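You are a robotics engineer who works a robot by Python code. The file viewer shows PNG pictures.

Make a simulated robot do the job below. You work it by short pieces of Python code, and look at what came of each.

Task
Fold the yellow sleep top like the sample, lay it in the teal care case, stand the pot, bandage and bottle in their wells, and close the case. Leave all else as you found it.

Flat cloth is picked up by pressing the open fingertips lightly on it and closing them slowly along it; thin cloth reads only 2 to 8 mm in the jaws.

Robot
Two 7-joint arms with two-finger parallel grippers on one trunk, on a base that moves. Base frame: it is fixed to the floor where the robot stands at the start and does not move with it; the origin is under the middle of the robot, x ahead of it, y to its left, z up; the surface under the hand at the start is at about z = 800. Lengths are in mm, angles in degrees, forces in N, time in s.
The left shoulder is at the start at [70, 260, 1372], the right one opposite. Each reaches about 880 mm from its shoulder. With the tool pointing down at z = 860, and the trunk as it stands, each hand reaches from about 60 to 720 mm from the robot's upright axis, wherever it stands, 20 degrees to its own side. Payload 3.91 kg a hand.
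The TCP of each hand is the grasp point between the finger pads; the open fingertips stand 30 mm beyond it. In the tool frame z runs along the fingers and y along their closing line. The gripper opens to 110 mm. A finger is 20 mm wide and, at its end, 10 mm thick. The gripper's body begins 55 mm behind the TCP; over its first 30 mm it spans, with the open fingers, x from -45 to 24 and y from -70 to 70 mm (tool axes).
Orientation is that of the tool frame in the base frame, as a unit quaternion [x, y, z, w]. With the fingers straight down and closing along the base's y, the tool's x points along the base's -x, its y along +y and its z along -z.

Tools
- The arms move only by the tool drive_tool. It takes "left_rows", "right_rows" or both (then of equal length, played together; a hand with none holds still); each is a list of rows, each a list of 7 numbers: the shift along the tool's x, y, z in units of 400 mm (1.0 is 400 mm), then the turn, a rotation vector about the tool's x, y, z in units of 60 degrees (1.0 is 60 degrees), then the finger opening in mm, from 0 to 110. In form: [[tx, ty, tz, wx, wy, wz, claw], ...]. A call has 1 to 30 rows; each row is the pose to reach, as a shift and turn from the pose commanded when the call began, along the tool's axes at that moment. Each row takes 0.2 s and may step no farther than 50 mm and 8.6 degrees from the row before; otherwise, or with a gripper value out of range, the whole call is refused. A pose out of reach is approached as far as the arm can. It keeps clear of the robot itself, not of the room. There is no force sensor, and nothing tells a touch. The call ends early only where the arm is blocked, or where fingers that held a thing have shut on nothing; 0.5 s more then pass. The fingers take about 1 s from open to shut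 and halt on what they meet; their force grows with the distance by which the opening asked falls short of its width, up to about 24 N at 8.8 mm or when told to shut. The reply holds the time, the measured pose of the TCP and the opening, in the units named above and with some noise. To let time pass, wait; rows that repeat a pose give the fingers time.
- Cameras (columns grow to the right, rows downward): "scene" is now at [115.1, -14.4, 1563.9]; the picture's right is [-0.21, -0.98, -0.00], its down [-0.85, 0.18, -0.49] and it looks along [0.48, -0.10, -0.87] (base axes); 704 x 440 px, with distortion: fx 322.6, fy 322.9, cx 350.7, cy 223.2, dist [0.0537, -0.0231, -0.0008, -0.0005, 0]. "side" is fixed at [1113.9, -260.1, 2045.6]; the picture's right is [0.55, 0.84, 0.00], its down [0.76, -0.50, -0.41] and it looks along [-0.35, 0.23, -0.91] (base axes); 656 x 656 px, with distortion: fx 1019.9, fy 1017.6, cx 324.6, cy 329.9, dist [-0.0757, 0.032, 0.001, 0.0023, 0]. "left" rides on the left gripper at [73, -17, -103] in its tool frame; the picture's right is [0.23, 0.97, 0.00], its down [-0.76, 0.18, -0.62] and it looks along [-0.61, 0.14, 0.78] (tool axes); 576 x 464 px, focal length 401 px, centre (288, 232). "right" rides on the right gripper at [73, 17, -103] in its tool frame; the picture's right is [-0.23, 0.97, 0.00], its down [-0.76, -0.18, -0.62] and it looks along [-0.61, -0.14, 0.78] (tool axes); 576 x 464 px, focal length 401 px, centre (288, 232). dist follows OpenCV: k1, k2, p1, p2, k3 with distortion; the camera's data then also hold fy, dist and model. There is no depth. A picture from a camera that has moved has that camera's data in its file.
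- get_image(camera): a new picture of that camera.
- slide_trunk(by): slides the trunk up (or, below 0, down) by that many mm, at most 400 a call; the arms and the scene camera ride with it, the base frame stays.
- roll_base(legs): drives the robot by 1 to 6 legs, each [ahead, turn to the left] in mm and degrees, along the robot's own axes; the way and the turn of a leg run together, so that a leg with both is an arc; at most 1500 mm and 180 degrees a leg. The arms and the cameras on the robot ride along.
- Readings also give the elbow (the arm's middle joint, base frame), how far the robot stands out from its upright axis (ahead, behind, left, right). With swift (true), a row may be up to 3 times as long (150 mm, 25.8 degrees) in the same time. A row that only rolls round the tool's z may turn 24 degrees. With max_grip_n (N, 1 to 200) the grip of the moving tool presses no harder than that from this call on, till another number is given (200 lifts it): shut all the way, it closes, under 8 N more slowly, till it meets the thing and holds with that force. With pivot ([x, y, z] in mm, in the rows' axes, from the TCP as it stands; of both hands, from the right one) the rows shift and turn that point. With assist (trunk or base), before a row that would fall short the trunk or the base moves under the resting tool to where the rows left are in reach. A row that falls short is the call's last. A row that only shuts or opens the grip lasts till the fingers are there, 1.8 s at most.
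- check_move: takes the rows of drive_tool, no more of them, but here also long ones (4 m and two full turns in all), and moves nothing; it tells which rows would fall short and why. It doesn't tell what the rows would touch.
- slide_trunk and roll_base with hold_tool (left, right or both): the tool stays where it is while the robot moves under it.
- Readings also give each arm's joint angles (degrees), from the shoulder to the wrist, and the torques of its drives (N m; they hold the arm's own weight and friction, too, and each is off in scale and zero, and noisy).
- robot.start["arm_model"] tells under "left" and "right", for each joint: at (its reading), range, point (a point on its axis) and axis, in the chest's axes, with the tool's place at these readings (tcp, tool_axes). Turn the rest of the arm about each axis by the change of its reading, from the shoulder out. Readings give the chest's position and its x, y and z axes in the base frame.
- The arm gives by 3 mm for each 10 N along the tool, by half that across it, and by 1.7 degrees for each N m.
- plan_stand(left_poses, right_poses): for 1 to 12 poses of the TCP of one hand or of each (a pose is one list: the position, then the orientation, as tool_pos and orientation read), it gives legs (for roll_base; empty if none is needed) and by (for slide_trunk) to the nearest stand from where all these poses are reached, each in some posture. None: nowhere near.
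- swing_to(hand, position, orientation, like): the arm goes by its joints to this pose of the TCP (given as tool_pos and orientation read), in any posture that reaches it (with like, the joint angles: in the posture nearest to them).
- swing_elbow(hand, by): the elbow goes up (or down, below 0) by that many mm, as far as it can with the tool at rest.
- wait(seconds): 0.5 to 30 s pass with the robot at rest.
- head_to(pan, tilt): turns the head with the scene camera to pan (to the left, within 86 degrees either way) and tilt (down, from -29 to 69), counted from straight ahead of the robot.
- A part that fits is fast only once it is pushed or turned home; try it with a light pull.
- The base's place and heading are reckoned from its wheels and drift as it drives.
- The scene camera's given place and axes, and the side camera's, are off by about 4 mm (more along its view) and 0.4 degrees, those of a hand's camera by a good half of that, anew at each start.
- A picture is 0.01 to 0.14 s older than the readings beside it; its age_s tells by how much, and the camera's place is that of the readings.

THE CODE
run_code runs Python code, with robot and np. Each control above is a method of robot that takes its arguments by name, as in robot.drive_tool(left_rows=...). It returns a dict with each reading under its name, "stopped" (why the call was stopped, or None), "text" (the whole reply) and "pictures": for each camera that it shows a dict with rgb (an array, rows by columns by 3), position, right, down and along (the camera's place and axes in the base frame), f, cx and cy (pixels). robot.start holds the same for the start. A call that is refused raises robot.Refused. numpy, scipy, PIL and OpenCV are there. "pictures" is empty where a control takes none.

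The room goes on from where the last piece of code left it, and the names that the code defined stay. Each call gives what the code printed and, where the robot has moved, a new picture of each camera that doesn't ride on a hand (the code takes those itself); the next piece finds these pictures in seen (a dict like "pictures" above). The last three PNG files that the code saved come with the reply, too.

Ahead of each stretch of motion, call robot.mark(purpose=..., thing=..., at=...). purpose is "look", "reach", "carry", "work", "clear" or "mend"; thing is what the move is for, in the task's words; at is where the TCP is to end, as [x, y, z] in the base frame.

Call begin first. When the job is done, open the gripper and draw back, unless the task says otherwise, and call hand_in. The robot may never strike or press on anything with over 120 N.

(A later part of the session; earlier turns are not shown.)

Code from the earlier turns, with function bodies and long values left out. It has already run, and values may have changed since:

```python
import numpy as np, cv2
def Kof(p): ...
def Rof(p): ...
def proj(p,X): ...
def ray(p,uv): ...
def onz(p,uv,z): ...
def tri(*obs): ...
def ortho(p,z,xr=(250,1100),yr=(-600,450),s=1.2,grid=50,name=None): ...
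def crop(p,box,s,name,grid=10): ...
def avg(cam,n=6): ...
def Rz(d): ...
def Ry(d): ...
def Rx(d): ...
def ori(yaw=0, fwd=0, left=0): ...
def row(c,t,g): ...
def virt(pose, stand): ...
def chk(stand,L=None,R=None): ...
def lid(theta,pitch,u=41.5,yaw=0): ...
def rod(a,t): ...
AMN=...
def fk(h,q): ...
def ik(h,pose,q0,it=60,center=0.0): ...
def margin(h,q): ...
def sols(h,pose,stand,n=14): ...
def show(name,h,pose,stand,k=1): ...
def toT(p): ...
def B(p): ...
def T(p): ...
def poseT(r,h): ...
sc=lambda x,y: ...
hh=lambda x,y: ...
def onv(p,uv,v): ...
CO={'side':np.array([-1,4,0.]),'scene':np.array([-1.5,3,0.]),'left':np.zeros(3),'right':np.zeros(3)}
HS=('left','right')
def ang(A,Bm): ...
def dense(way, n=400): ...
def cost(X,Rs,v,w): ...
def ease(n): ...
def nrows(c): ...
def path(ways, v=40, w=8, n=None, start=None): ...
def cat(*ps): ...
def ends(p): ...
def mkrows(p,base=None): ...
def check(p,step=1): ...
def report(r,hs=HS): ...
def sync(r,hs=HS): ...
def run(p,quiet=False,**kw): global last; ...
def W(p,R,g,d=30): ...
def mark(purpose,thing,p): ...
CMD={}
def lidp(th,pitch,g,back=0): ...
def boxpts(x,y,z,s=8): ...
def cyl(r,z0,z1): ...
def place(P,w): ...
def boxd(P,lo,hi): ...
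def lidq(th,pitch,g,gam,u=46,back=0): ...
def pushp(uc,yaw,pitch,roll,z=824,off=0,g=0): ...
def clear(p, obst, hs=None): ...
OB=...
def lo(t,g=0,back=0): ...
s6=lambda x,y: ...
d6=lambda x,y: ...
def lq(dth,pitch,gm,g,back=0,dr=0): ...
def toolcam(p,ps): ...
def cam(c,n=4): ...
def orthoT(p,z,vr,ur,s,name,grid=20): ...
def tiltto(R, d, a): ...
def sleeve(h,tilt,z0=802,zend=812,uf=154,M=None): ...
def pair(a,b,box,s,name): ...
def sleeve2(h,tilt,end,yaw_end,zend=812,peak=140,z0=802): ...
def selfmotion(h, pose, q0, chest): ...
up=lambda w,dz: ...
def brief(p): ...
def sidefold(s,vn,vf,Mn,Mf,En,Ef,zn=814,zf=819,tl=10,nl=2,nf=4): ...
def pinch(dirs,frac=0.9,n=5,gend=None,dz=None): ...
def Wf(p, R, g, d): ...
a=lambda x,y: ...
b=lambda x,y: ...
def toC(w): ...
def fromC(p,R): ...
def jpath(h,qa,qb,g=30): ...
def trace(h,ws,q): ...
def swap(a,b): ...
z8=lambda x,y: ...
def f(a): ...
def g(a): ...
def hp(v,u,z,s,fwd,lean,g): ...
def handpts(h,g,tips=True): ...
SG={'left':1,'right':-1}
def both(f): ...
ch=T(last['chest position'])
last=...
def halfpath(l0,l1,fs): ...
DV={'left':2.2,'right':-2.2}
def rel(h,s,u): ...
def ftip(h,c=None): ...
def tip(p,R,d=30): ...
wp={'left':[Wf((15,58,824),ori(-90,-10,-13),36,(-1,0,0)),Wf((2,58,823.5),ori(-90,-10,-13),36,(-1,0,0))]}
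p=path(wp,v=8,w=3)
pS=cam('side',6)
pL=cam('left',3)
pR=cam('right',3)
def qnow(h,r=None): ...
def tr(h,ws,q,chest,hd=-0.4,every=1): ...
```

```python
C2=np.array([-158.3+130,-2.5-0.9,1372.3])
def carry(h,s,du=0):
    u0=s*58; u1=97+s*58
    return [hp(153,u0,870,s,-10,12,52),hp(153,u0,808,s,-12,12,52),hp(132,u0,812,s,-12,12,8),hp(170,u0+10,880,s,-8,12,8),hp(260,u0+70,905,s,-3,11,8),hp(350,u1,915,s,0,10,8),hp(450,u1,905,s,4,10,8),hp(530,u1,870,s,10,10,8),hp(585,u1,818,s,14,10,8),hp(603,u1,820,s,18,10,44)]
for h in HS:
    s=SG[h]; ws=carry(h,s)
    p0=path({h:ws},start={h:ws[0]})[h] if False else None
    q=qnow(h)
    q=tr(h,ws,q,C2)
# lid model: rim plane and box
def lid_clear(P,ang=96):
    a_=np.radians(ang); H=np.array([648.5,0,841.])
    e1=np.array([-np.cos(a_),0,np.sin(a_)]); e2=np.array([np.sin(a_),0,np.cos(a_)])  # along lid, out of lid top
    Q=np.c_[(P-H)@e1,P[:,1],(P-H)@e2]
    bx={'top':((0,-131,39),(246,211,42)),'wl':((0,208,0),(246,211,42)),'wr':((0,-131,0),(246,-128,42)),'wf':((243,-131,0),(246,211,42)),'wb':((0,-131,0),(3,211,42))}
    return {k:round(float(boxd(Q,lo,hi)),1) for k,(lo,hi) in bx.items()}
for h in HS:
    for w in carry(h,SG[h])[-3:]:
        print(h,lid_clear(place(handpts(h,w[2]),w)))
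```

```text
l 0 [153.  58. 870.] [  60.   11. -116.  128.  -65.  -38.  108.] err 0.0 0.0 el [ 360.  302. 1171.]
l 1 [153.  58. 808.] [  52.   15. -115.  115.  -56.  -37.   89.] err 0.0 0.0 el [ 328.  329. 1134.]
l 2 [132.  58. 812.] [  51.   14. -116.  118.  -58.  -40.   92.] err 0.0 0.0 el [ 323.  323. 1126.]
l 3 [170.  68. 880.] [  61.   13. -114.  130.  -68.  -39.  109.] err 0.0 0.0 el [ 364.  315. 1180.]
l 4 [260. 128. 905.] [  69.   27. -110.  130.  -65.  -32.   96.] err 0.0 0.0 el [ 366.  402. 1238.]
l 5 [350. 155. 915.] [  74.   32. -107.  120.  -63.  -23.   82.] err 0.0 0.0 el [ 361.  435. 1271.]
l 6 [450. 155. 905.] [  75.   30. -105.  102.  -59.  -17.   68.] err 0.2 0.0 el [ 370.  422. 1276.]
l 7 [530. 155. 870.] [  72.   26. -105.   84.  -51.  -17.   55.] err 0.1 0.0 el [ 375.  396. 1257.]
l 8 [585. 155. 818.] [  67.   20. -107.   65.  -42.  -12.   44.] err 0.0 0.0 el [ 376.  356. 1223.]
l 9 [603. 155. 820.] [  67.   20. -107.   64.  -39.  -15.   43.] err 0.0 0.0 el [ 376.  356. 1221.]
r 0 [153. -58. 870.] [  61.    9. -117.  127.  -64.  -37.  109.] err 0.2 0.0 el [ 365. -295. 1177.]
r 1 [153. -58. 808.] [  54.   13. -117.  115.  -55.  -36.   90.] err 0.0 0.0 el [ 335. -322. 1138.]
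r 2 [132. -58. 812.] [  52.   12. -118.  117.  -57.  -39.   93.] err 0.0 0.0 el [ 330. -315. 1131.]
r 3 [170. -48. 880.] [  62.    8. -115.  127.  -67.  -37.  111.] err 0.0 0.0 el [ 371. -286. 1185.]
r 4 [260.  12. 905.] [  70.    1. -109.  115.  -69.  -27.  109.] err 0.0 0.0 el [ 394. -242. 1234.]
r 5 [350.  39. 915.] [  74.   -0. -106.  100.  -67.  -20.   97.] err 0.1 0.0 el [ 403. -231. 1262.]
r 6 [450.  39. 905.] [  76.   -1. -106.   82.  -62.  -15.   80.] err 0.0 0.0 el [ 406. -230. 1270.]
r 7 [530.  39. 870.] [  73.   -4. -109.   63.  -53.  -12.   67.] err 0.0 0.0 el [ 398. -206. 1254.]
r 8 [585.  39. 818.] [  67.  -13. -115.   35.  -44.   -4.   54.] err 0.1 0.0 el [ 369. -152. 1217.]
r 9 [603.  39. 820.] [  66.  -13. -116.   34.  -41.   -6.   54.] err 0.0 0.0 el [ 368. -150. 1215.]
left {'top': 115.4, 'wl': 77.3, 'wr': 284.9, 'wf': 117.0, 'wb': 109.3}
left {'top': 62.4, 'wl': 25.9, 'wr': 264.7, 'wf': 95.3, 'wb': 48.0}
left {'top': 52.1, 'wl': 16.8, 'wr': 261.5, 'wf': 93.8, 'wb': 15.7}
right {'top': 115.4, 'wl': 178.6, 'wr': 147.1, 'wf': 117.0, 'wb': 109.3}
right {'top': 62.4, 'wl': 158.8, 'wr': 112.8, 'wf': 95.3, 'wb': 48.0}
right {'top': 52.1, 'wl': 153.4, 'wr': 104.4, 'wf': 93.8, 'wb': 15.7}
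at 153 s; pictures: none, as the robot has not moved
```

```python
wp={'left':[hp(-13,58.5,846,1,-10,13,42),hp(18,58,872,1,-11,12,52)],'right':[hp(26,-64,850,-1,-8,13,42),hp(18,-58,872,-1,-11,12,52)]}
p=path(wp,v=22,w=4)
print(len(p['left'])); brief(p); clear(p,OB)
mark('clear','yellow sleep top',p['left'][-1][0])
r=run(p)
pS=cam('side',6); pL=cam('left',3); pR=cam('right',3)
pair(pL,pR,(0,0,576,340),1.6,'b.png')
orthoT(pS,818,(-40,200),(-130,130),3.6,'a.png')
```

```text
3
{'hands': (61.0, 2), 'l-table': (39.6, 0), 'r-table': (39.0, 0)}
left: tcp [ 23.7  64.1 900.7] tip [ 18.   57.9 871.9] err [ 0.  -0.  -0.1] ang 0.1 gap 52.0 q [  60.   10. -117.  128.  -64.  -38.  109.] el [ 236.  297. 1174.] tq [12.26, -1.06, 4.02, 3.69, 0.29, 0.1, 0.16]
right: tcp [ 23.9 -64.2 901.3] tip [ 18.2 -58.1 872.5] err [ 0.2 -0.   0.5] ang 0.1 gap 52.5 q [  62.    8. -118.  128.  -63.  -37.  109.] el [ 236. -294. 1181.] tq [15.78, -1.89, 4.72, 4.37, 0.43, 0.26, -0.11]
t 154.5 stopped None chest [-158.    -2.2 1371.6]
at 155 s; pictures: scene, side, b.png, a.png
```

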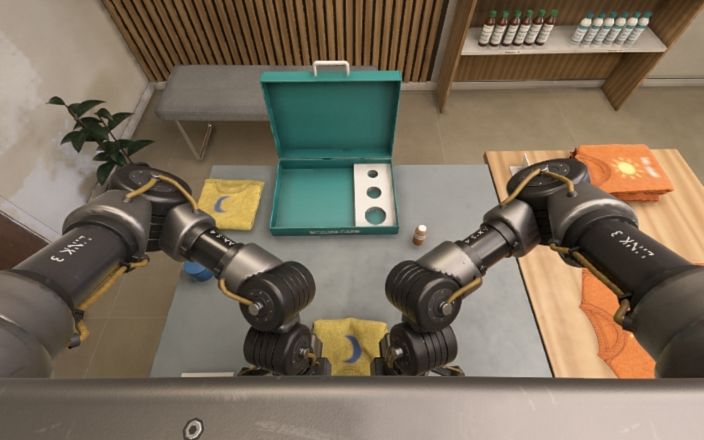

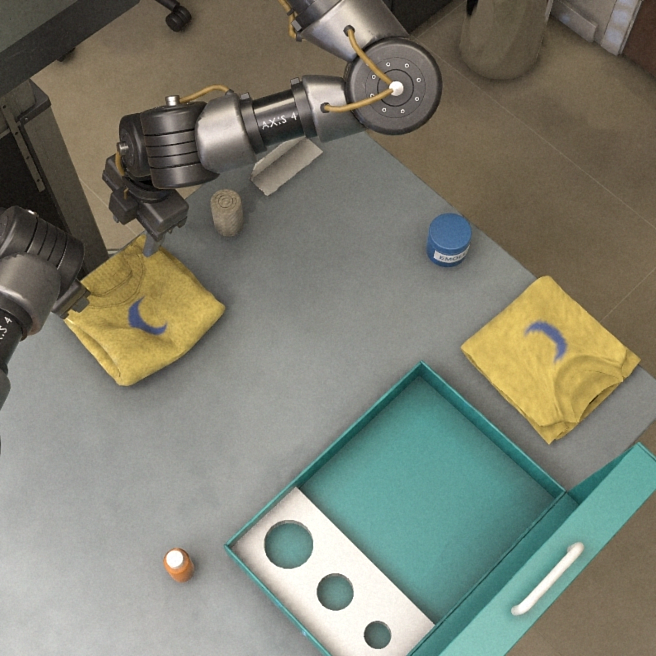

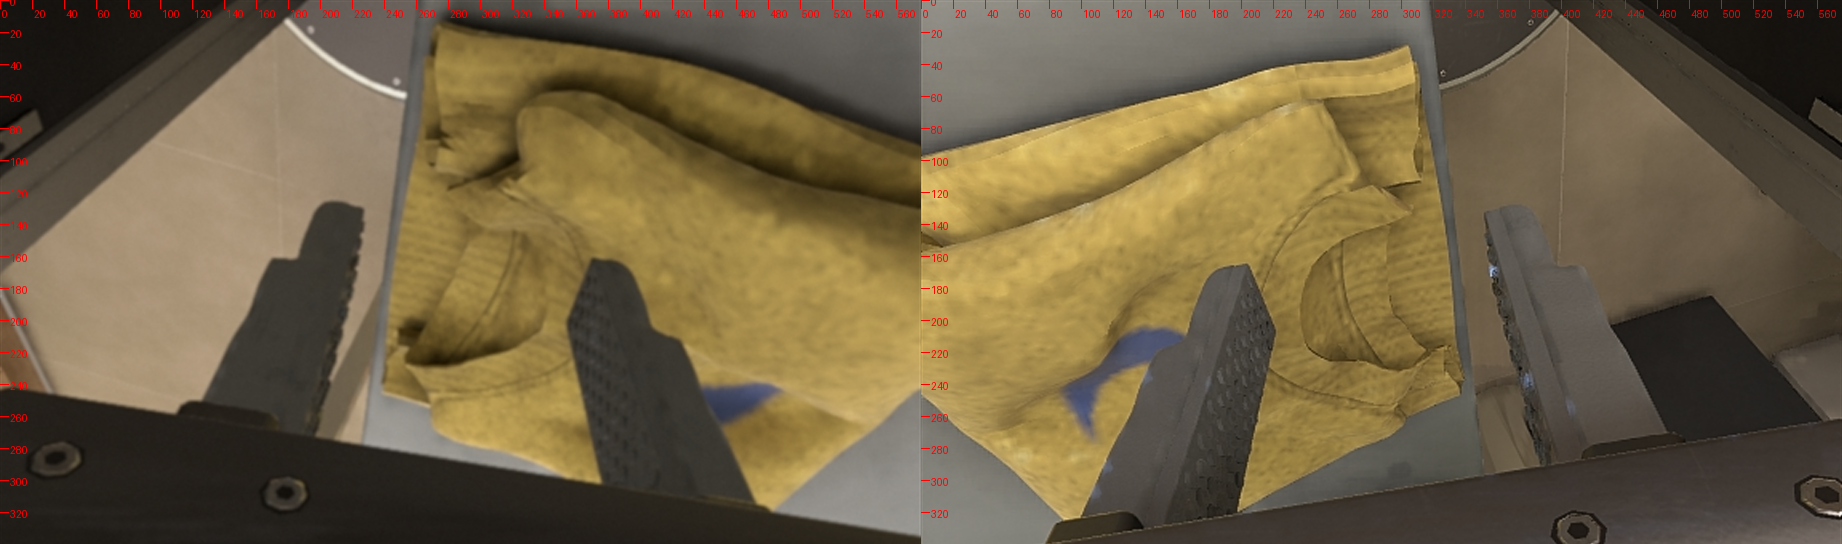

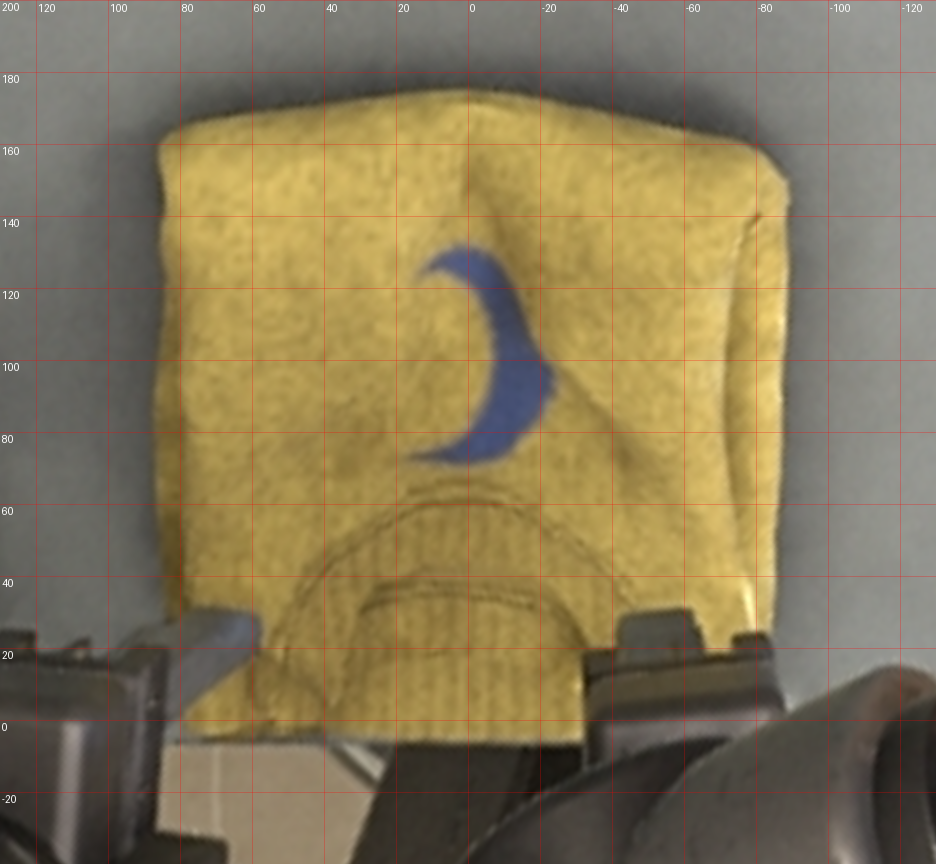

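```python
pS0,pL0,pR0=pS,pL,pR; pH0=cam('scene',6)
mark('reach','yellow sleep top',(158,0,900))
r=robot.roll_base(legs=[[135,0]]); last=r; sync(r); report(r)
print(r['robot x, y, heading'], r['stands out'])
pS=cam('side',6); pL=cam('left',4); pR=cam('right',4); pH=cam('scene',6)
pair(pL,pR,(0,0,576,340),1.6,'b.png')
orthoT(pS,818,(-40,240),(-130,130),3.2,'a.png')
```

```text
left: tcp [160.4  62.9 900.4] tip [154.6  56.8 871.6] err [0. 0. 0.] ang 0.0 gap 52.0 q [  60.   10. -117.  128.  -64.  -38.  109.] el [ 371.  296. 1174.] tq [11.87, -1.91, 4.24, 3.84, 0.48, 0.16, 0.08]
right: tcp [160.6 -65.4 900.5] tip [154.9 -59.3 871.7] err [0. 0. 0.] ang 0.0 gap 52.5 q [  62.    8. -118.  128.  -63.  -37.  109.] el [ 372. -295. 1181.] tq [16.1, -1.96, 4.78, 4.58, 0.53, 0.26, -0.15]
t 156.3 stopped None chest [ -20.4   -3.7 1371.5]
[378.9, -163.5, 10.2] [480.0, 280.0, 380.0, 370.0]
at 156 s; pictures: scene, side, b.png, a.png
```

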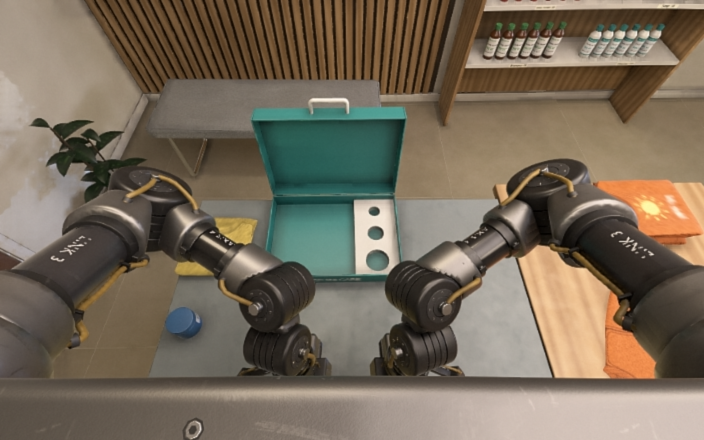

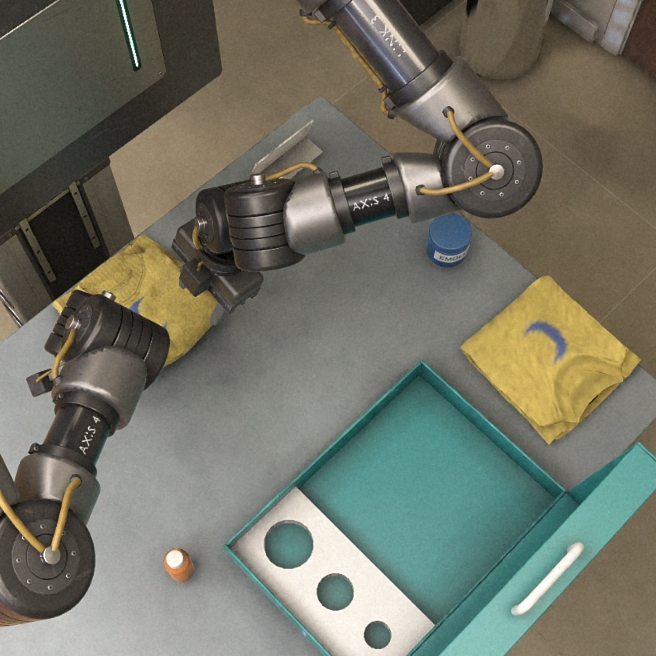

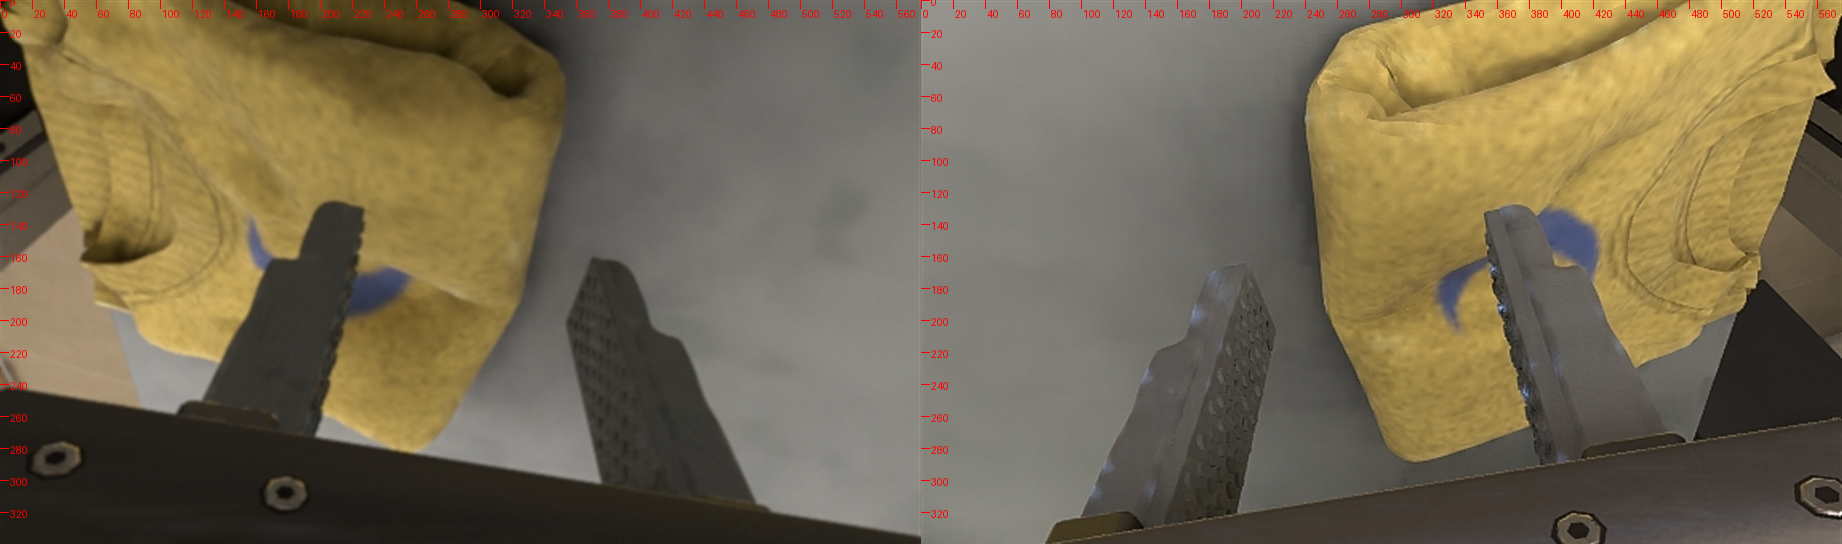

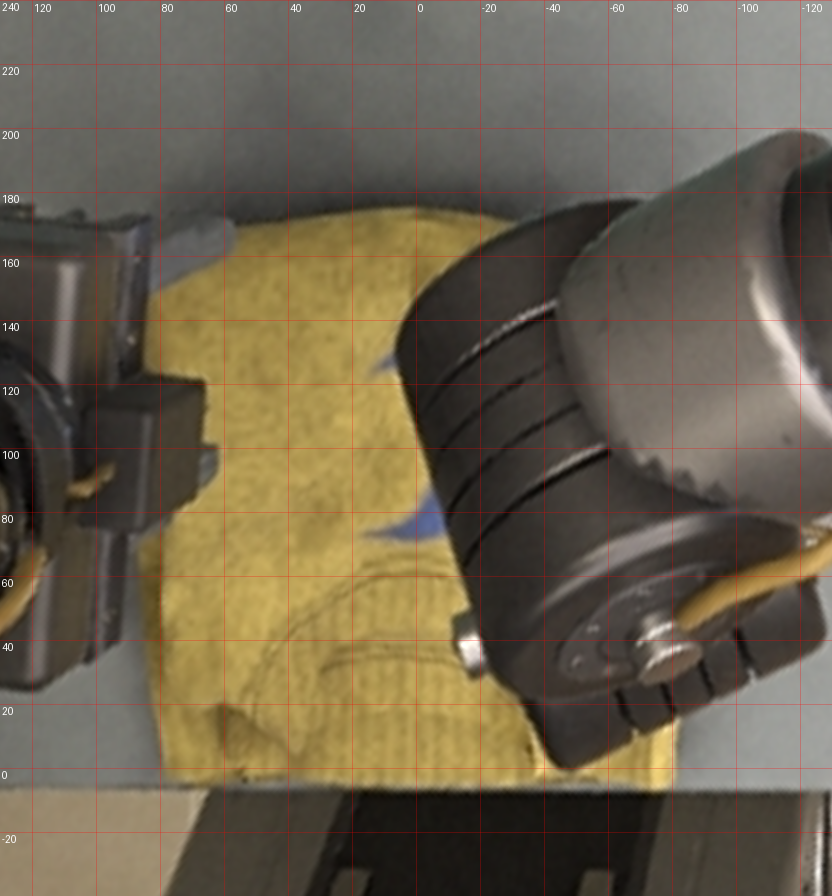

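```python
import cv2
def orth(p,z,vr,ur,s):
    vs=np.arange(vr[1],vr[0],-1/s); us=np.arange(ur[1],ur[0],-1/s)
    V,U=np.meshgrid(vs,us,indexing='ij'); P=np.c_[V.ravel(),U.ravel(),np.full(V.size,z)]
    uv=np.array(proj(p,P)).reshape(V.shape+(2,)).astype(np.float32)
    return cv2.remap(np.asarray(p['rgb']).astype(np.float32),uv[...,0],uv[...,1],cv2.INTER_CUBIC)
def wellc(p,c,rad,z=820):
    s=4; R=rad+10
    im=orth(p,z,(c[0]-R,c[0]+R),(c[1]-R,c[1]+R),s)
    red=im[...,0]; th=(np.percentile(red,15)+np.percentile(red,85))/2
    m=(red<th).astype(np.uint8); n,lab=cv2.connectedComponents(m); m=lab==lab[m.shape[0]//2,m.shape[1]//2]
    ys,xs=np.nonzero(m); return np.array([c[0]+R-ys.mean()/s,c[1]+R-xs.mean()/s,2*np.sqrt(m.sum()/np.pi)/s]).round(1)
WELL={'pot':((453.4,-71.8),29.5),'band':((533.4,-70.7),22),'bot':((603.7,-70.1),16)}
for k,(c,rad) in WELL.items():
    print(k,wellc(pH0,c,rad),wellc(pH,c,rad),wellc(pS,c,rad))
print(CO)
# crease silhouette
def ymask(p):
    im=np.asarray(p['rgb']).astype(float); return ((im[...,0]-im[...,2])>45)&(im[...,1]>im[...,2]+30)
mL,mR=ymask(pL),ymask(pR)
for y in range(40,280,20):
    xl=np.nonzero(mL[y,200:380])[0].max()+200; xr=np.nonzero(mR[y,220:420])[0].min()+220
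    print(y,'L',onz(pL,(xl,y),815).round(0),'R',onz(pR,(xr,y),815).round(0))
print(tri((pL,(156,134)),(pS0,(166,318))))
```

```text
pot [448.6 -71.9  64.2] [454.1 -71.7  59.6] [453.4 -71.6  59.8]
band [534.2 -71.   42.5] [534.5 -71.   43. ] [533.5 -70.7  44.1]
bot [604.7 -70.5  31.5] [604.8 -70.2  31.3] [603.7 -70.   32.1]
{'side': array([-1.,  4.,  0.]), 'scene': array([-1.5,  3. ,  0. ]), 'left': array([0., 0., 0.]), 'right': array([0., 0., 0.])}
40 L [159.  83. 815.] R [150. -83. 815.]
60 L [163.  75. 815.] R [157. -77. 815.]
80 L [165.  66. 815.] R [160. -68. 815.]
100 L [166.  56. 815.] R [161. -59. 815.]
120 L [167.  45. 815.] R [163. -48. 815.]
140 L [168.  33. 815.] R [164. -37. 815.]
160 L [168.  20. 815.] R [167. -25. 815.]
180 L [170.   6. 815.] R [170. -12. 815.]
200 L [169. -10. 815.] R [171.   4. 815.]
220 L [166. -30. 815.] R [170.  22. 815.]
240 L [163. -52. 815.] R [168.  43. 815.]
260 L [159. -78. 815.] R [166.  67. 815.]
(array([ 99.6,  19. , 826. ]), array([20.9, 20.9]))
at 156 s; pictures: none, as the robot has not moved
```

```python
ch=np.array([-20.4,-3.7,1371.5])
print(tri((pL,(156,134)),(pS0,(144.5,297))), tri((pR,(337,205)),(pS0,(166,318))))
UU={'left':57,'right':-57}
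VN={'left':167-38,'right':162-38}
def Rp(s,f=-16,l=12): return ori(-90*s,f,-s*l)
wp=both(lambda h,s,u:[Wf((VN[h]+0.5,u,845),Rp(s,-15),54,(1,0,0)),Wf((VN[h],u,820.5),Rp(s),54,(1,0,0))])
p=path(wp,v=14,w=3)
print(len(p['left'])); brief(p); clear(p,OB)
for h in HS:
    w=p[h][-1]; P=place(handpts(h,54),w); print(h,ftip(h,w).round(1),'lowest',P[:,2].min().round(1))
```

```text
(array([ 78.6,  14.9, 828.4]), array([1.1, 1.1])) (array([125.7,  14.9, 828.5]), array([1.9, 1.9]))
6
{'hands': (55.0, 3), 'l-table': (1.4, 5), 'r-table': (1.4, 5)}
left [155.   55.5 813.2] lowest 801.4
right [150.  -55.5 813.2] lowest 801.4
at 156 s; pictures: scene, side
```

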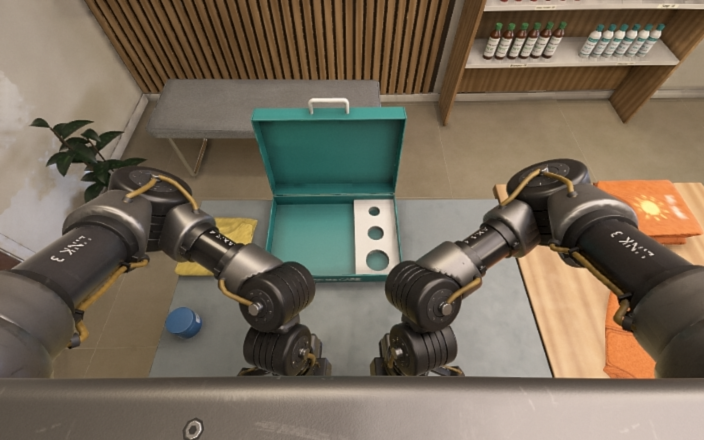

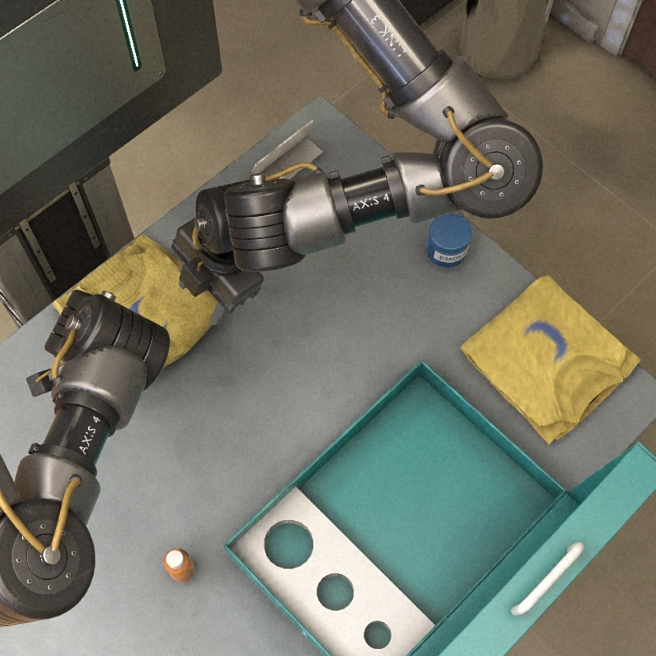

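```python
wp=both(lambda h,s,u:[Wf((VN[h]+0.5,u,845),Rp(s,-15),54,(1,0,0)),Wf((VN[h],u,819.5),Rp(s),54,(1,0,0))])
p=path(wp,v=14,w=3)
mark('reach','yellow sleep top',p['left'][-1][0])
r=run(p)
pL=cam('left',3); pR=cam('right',3)
pair(pL,pR,(60,20,520,320),2,'b.png')
```

```text
left: tcp [161.8  61.5 840.9] tip [153.5  55.6 812.7] err [-1.5  0.1  0.5] ang 0.2 gap 52.3 q [  54.   15. -116.  115.  -56.  -31.   89.] el [ 342.  322. 1140.] tq [11.38, -1.34, 4.04, 4.08, 0.41, 0.12, 0.21]
right: tcp [156.9 -61.3 840.9] tip [148.6 -55.4 812.7] err [-1.4  0.2  0.5] ang 0.2 gap 52.5 q [  55.   12. -118.  114.  -55.  -31.   91.] el [ 343. -318. 1144.] tq [15.67, -1.23, 4.4, 4.99, 0.38, 0.15, -0.11]
t 157.8 stopped None chest [ -22.7   -3.5 1371.7]
at 158 s; pictures: scene, side, b.png
```

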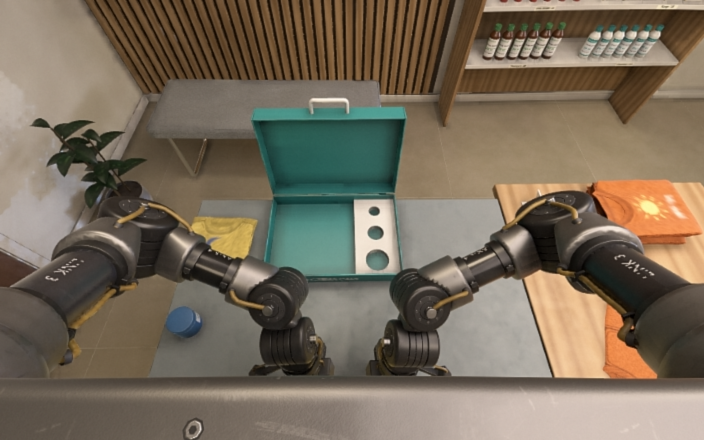

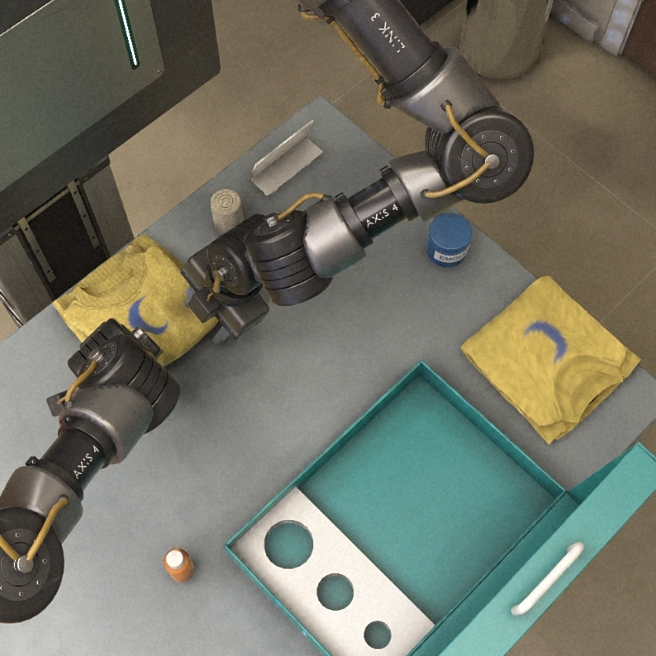

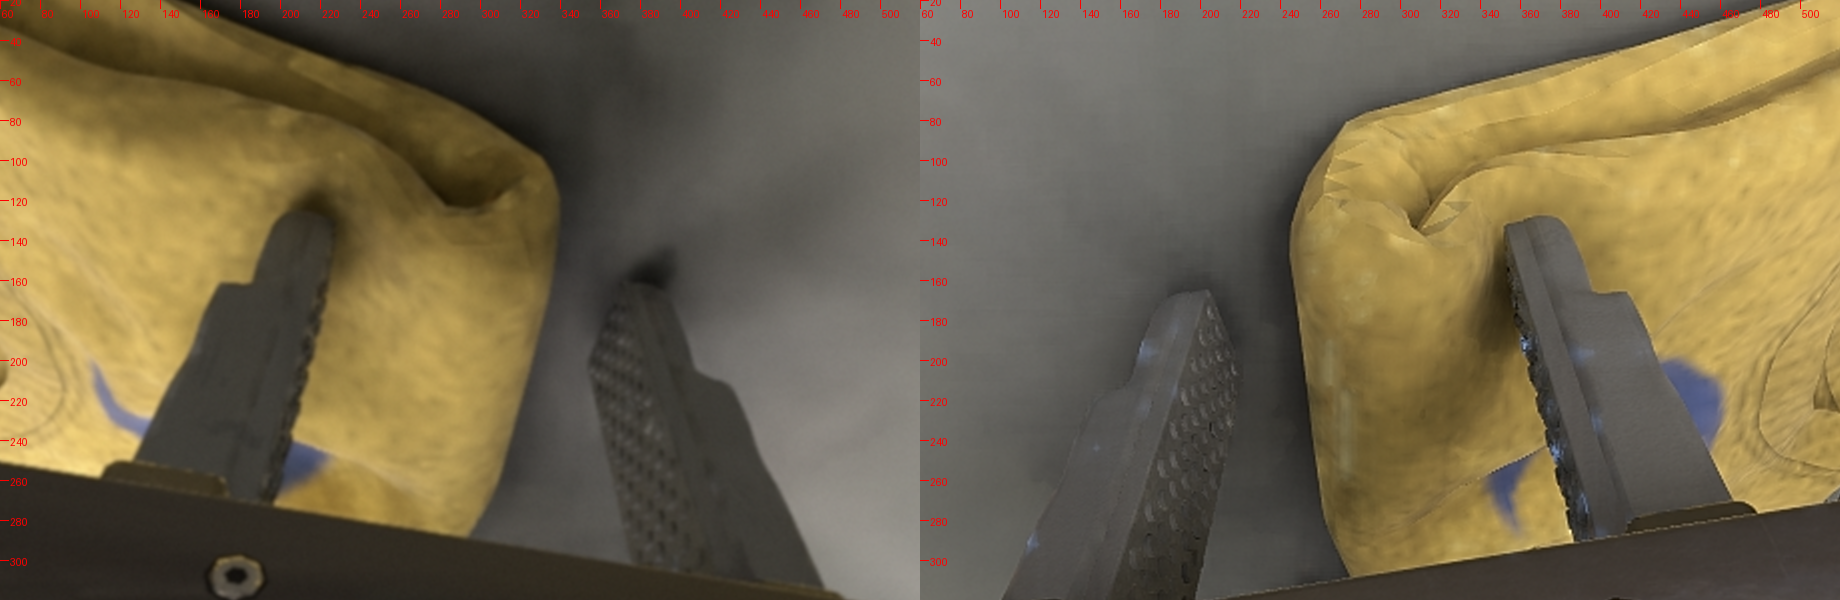

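```python
for h in HS: CMD[h]=(CMD[h][0]+[-1.4,0.1,0],CMD[h][1],CMD[h][2])
ch=np.array([-22.3,-3.5,1371.6])
k_=np.sin(np.radians(16))*np.cos(np.radians(12))
def pz(h,s,u):
    out=[]
    for g in (47,41,35,29,23,17,12,6,0):
        ge=max(g,8); zn=max(812.5,804.9+ge*k_)
        w=Wf((VN[h]-1.4,u,zn),Rp(s),ge,(1,0,0)); out.append((w[0],w[1],g))
    return out
p=both(pz); clear(p,OB)
mark('reach','yellow sleep top',p['left'][-1][0])
r=run(p)
pL=cam('left',3); pR=cam('right',3); pS=cam('side',6)
pair(pL,pR,(60,20,520,320),2,'b.png')
orthoT(pS,818,(-40,240),(-130,130),3.2,'a.png')
```

```text
{'hands': (56.0, 1), 'l-table': (0.4, 3), 'r-table': (0.4, 3)}
left: tcp [141.   62.5 842.6] tip [132.7  56.4 814.4] err [ 1.3 -0.3  3. ] ang 0.2 gap 12.5 q [  52.   14. -116.  117.  -56.  -35.   91.] el [ 336.  321. 1131.] tq [8.89, 0.22, 1.97, 3.26, -0.17, 0.16, 0.18]
right: tcp [135.2 -62.5 842.3] tip [127.  -56.4 814.1] err [0.5 0.3 2.7] ang 0.3 gap 12.7 q [  53.   12. -119.  116.  -55.  -34.   92.] el [ 336. -317. 1134.] tq [12.81, -0.71, 2.07, 3.86, -0.3, 0.26, -0.05]
t 161.0 stopped None chest [ -22.9   -3.4 1371.6]
at 162 s; pictures: scene, side, b.png, a.png
```

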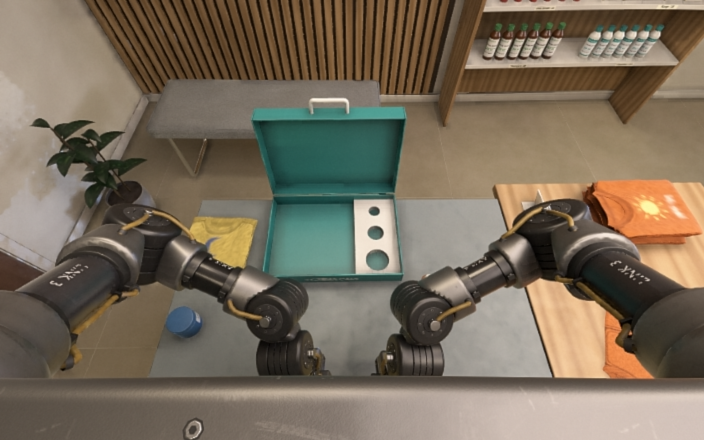

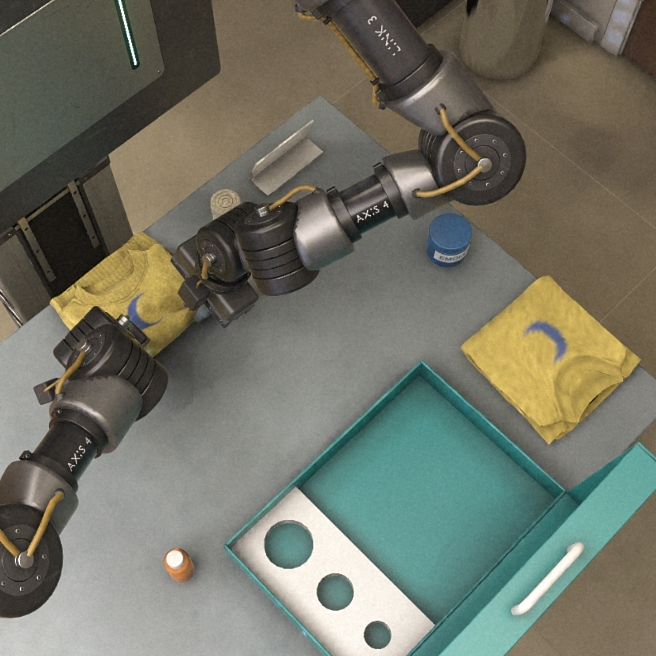

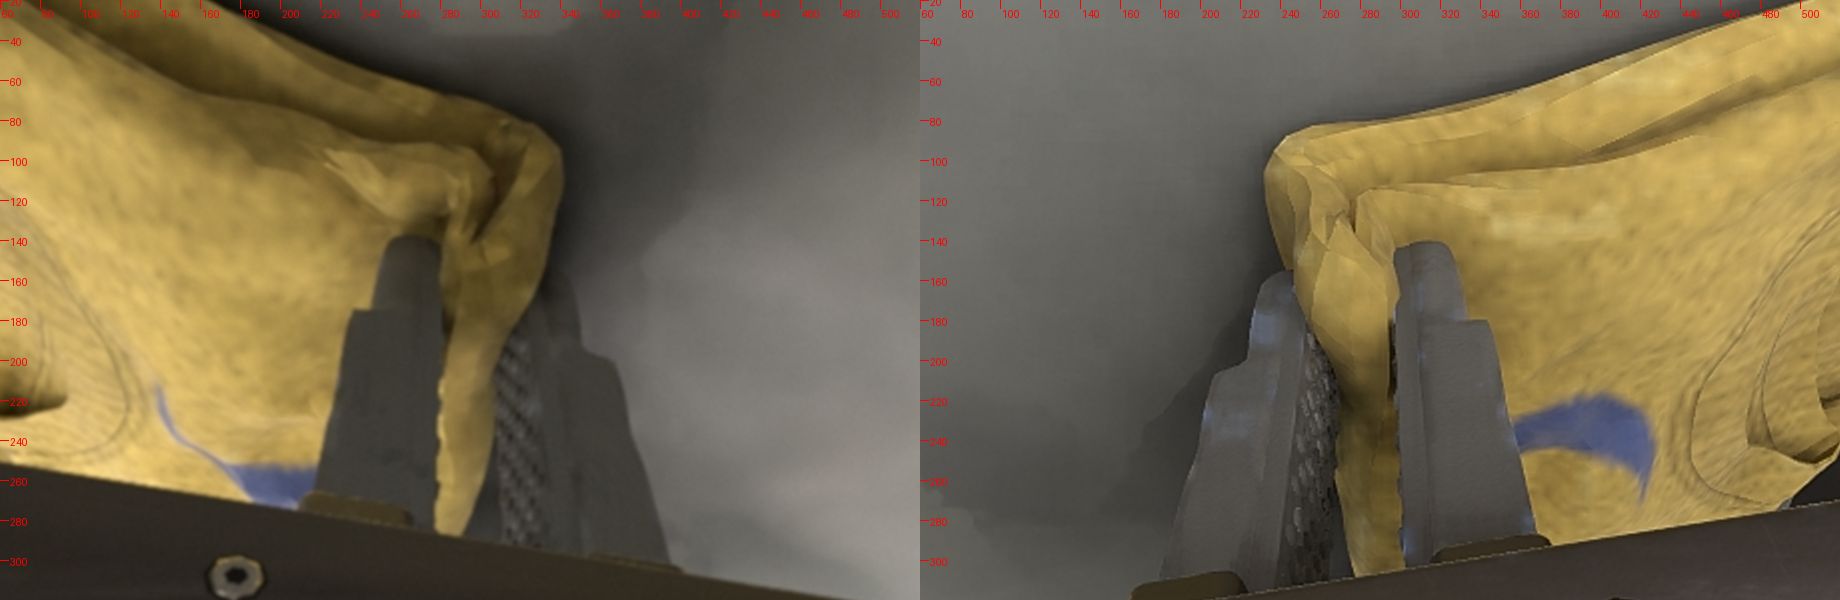

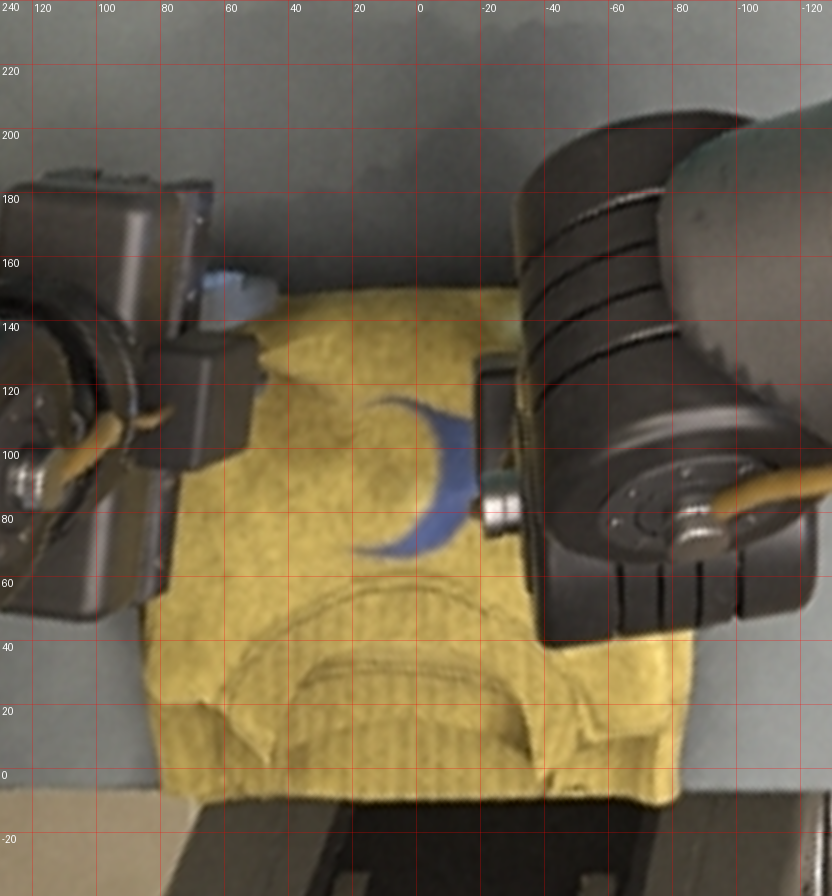

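```python
print({h:(np.round(ftip(h),1),CMD[h][2]) for h in HS}, robot.get_image(camera='side')['time'])
DV={'left':2.8,'right':-2.8}; HU=56.6
def cw(v,uc,z,f,l=12,g=0): return {h:hp(v+DV[h],uc+SG[h]*HU,z,SG[h],f,l,g) for h in HS}
def cways(L): 
    ws=[cw(*x) for x in L]; return {h:[w[h] for w in ws] for h in HS}
wp=cways([(140,2,842,-17),(175,22,882,-18),(240,72,903,-18),(310,96,910,-16,11)])
p=path(wp,v=22,w=3)
print(len(p['left'])); brief(p); clear(p,OB)
```

```text
Traceback (most recent call last):
  File "code92", line 2, in <module>
    print({h:(np.round(ftip(h),1),CMD[h][2]) for h in HS}, robot.get_image(camera='side')['time'])
                                                           ~~~~~~~~~~~~~~~~~~~~~~~~~~~~~~^^^^^^^^
KeyError: 'time'
at 164 s; pictures: none, as the robot has not moved
```

```python
print({h:(np.round(ftip(h),1),CMD[h][2]) for h in HS})
DV={'left':2.8,'right':-2.8}; HU=56.6
def cw(v,uc,z,f,l=12,g=0): return {h:hp(v+DV[h],uc+SG[h]*HU,z,SG[h],f,l,g) for h in HS}
def cways(L): 
    ws=[cw(*x) for x in L]; return {h:[w[h] for w in ws] for h in HS}
wp=cways([(140,2,842,-17),(175,22,882,-18),(240,72,903,-18),(310,96,910,-16,11)])
p=path(wp,v=22,w=3)
print(len(p['left'])); brief(p); clear(p,OB)
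for h in HS: tr(h,p[h],qnow(h),ch,hd=-0.5,every=4)
```

```text
{'left': (array([131.4,  56.8, 811.4]), 0), 'right': (array([126.4, -56.8, 811.4]), 0)}
13
{'hands': (55.0, 12), 'l-table': (18.1, 0), 'r-table': (18.1, 0)}
l 0 [135.  57. 823.] [  53.   14. -116.  118.  -58.  -34.   93.] err 0.0 0.0 el [ 338.  322. 1137.]
l 4 [182.  82. 884.] [  64.   19. -112.  126.  -62.  -23.   97.] err 0.0 0.0 el [ 371.  353. 1198.]
l 8 [248. 131. 904.] [  70.   29. -110.  123.  -61.  -13.   87.] err 0.0 0.0 el [ 369.  415. 1245.]
l 12 [313. 153. 910.] [  74.   31. -109.  115.  -62.   -6.   79.] err 0.1 0.0 el [ 371.  429. 1271.]
r 0 [129. -56. 823.] [  54.   11. -118.  118.  -57.  -33.   94.] err 0.0 0.0 el [ 344. -311. 1140.]
r 4 [177. -31. 884.] [  64.    8. -112.  120.  -62.  -21.  103.] err 0.0 0.0 el [ 383. -290. 1196.]
r 8 [243.  18. 904.] [  69.    3. -107.  108.  -63.  -10.   98.] err 0.0 0.0 el [ 400. -256. 1230.]
r 12 [307.  39. 910.] [  73.    0. -106.   97.  -64.   -3.   92.] err 0.1 0.0 el [ 407. -236. 1253.]
at 164 s; pictures: scene, side
```

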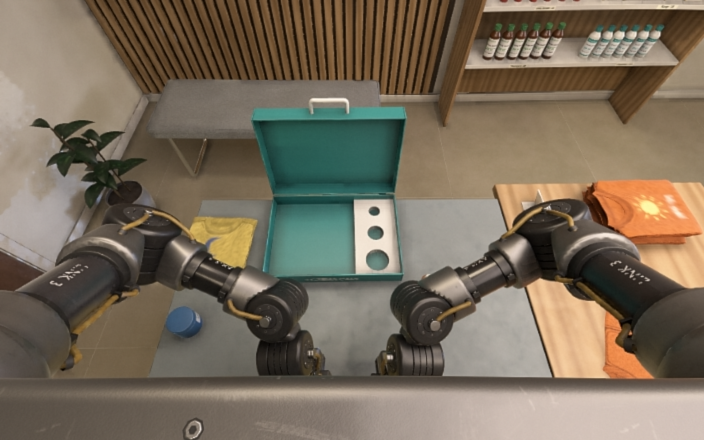

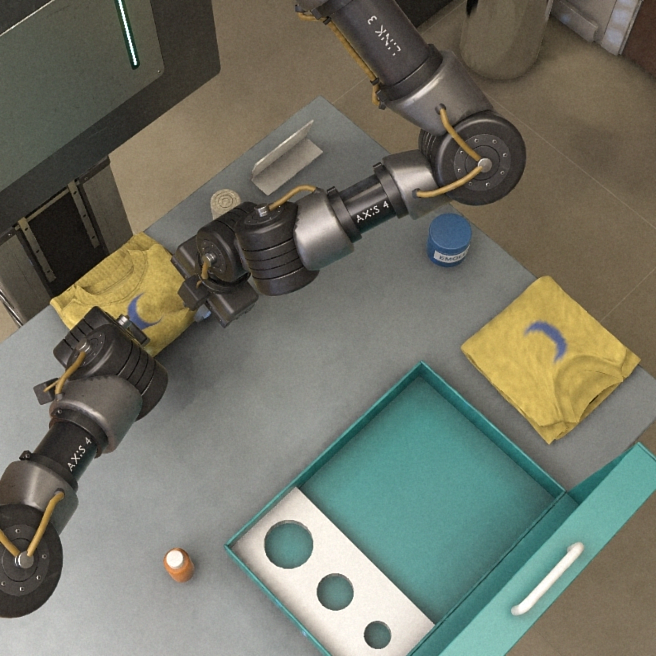

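```python
mark('carry','yellow sleep top',(585,97,850))
r=run(p)
pL=cam('left',3); pR=cam('right',3); pS=cam('side',6); pH=cam('scene',4)
pair(pL,pR,(0,0,576,340),1.6,'b.png')
crop(pS,(140,160,460,480),3,'a.png',20)
crop(pH,(220,240,420,390),5,'c.png',20)
```

```text
left: tcp [321.4 157.8 939.5] tip [313.1 152.2 911.2] err [ 0.3 -0.3  1.2] ang 0.3 gap 12.2 q [  75.   31. -109.  115.  -62.   -5.   78.] el [ 375.  424. 1274.] tq [16.13, 0.59, 5.42, 1.63, 0.01, 0.39, 0.26]
right: tcp [315.6  34.3 938.8] tip [307.4  39.9 910.5] err [0.1 0.4 0.5] ang 0.3 gap 12.2 q [  73.    0. -107.   97.  -63.   -4.   92.] el [ 405. -240. 1256.] tq [21.39, -2.2, 6.79, 2.33, 0.32, 0.28, -0.06]
t 167.1 stopped None chest [ -22.9   -3.3 1372. ]
at 168 s; pictures: scene, side, b.png, a.png, c.png
```

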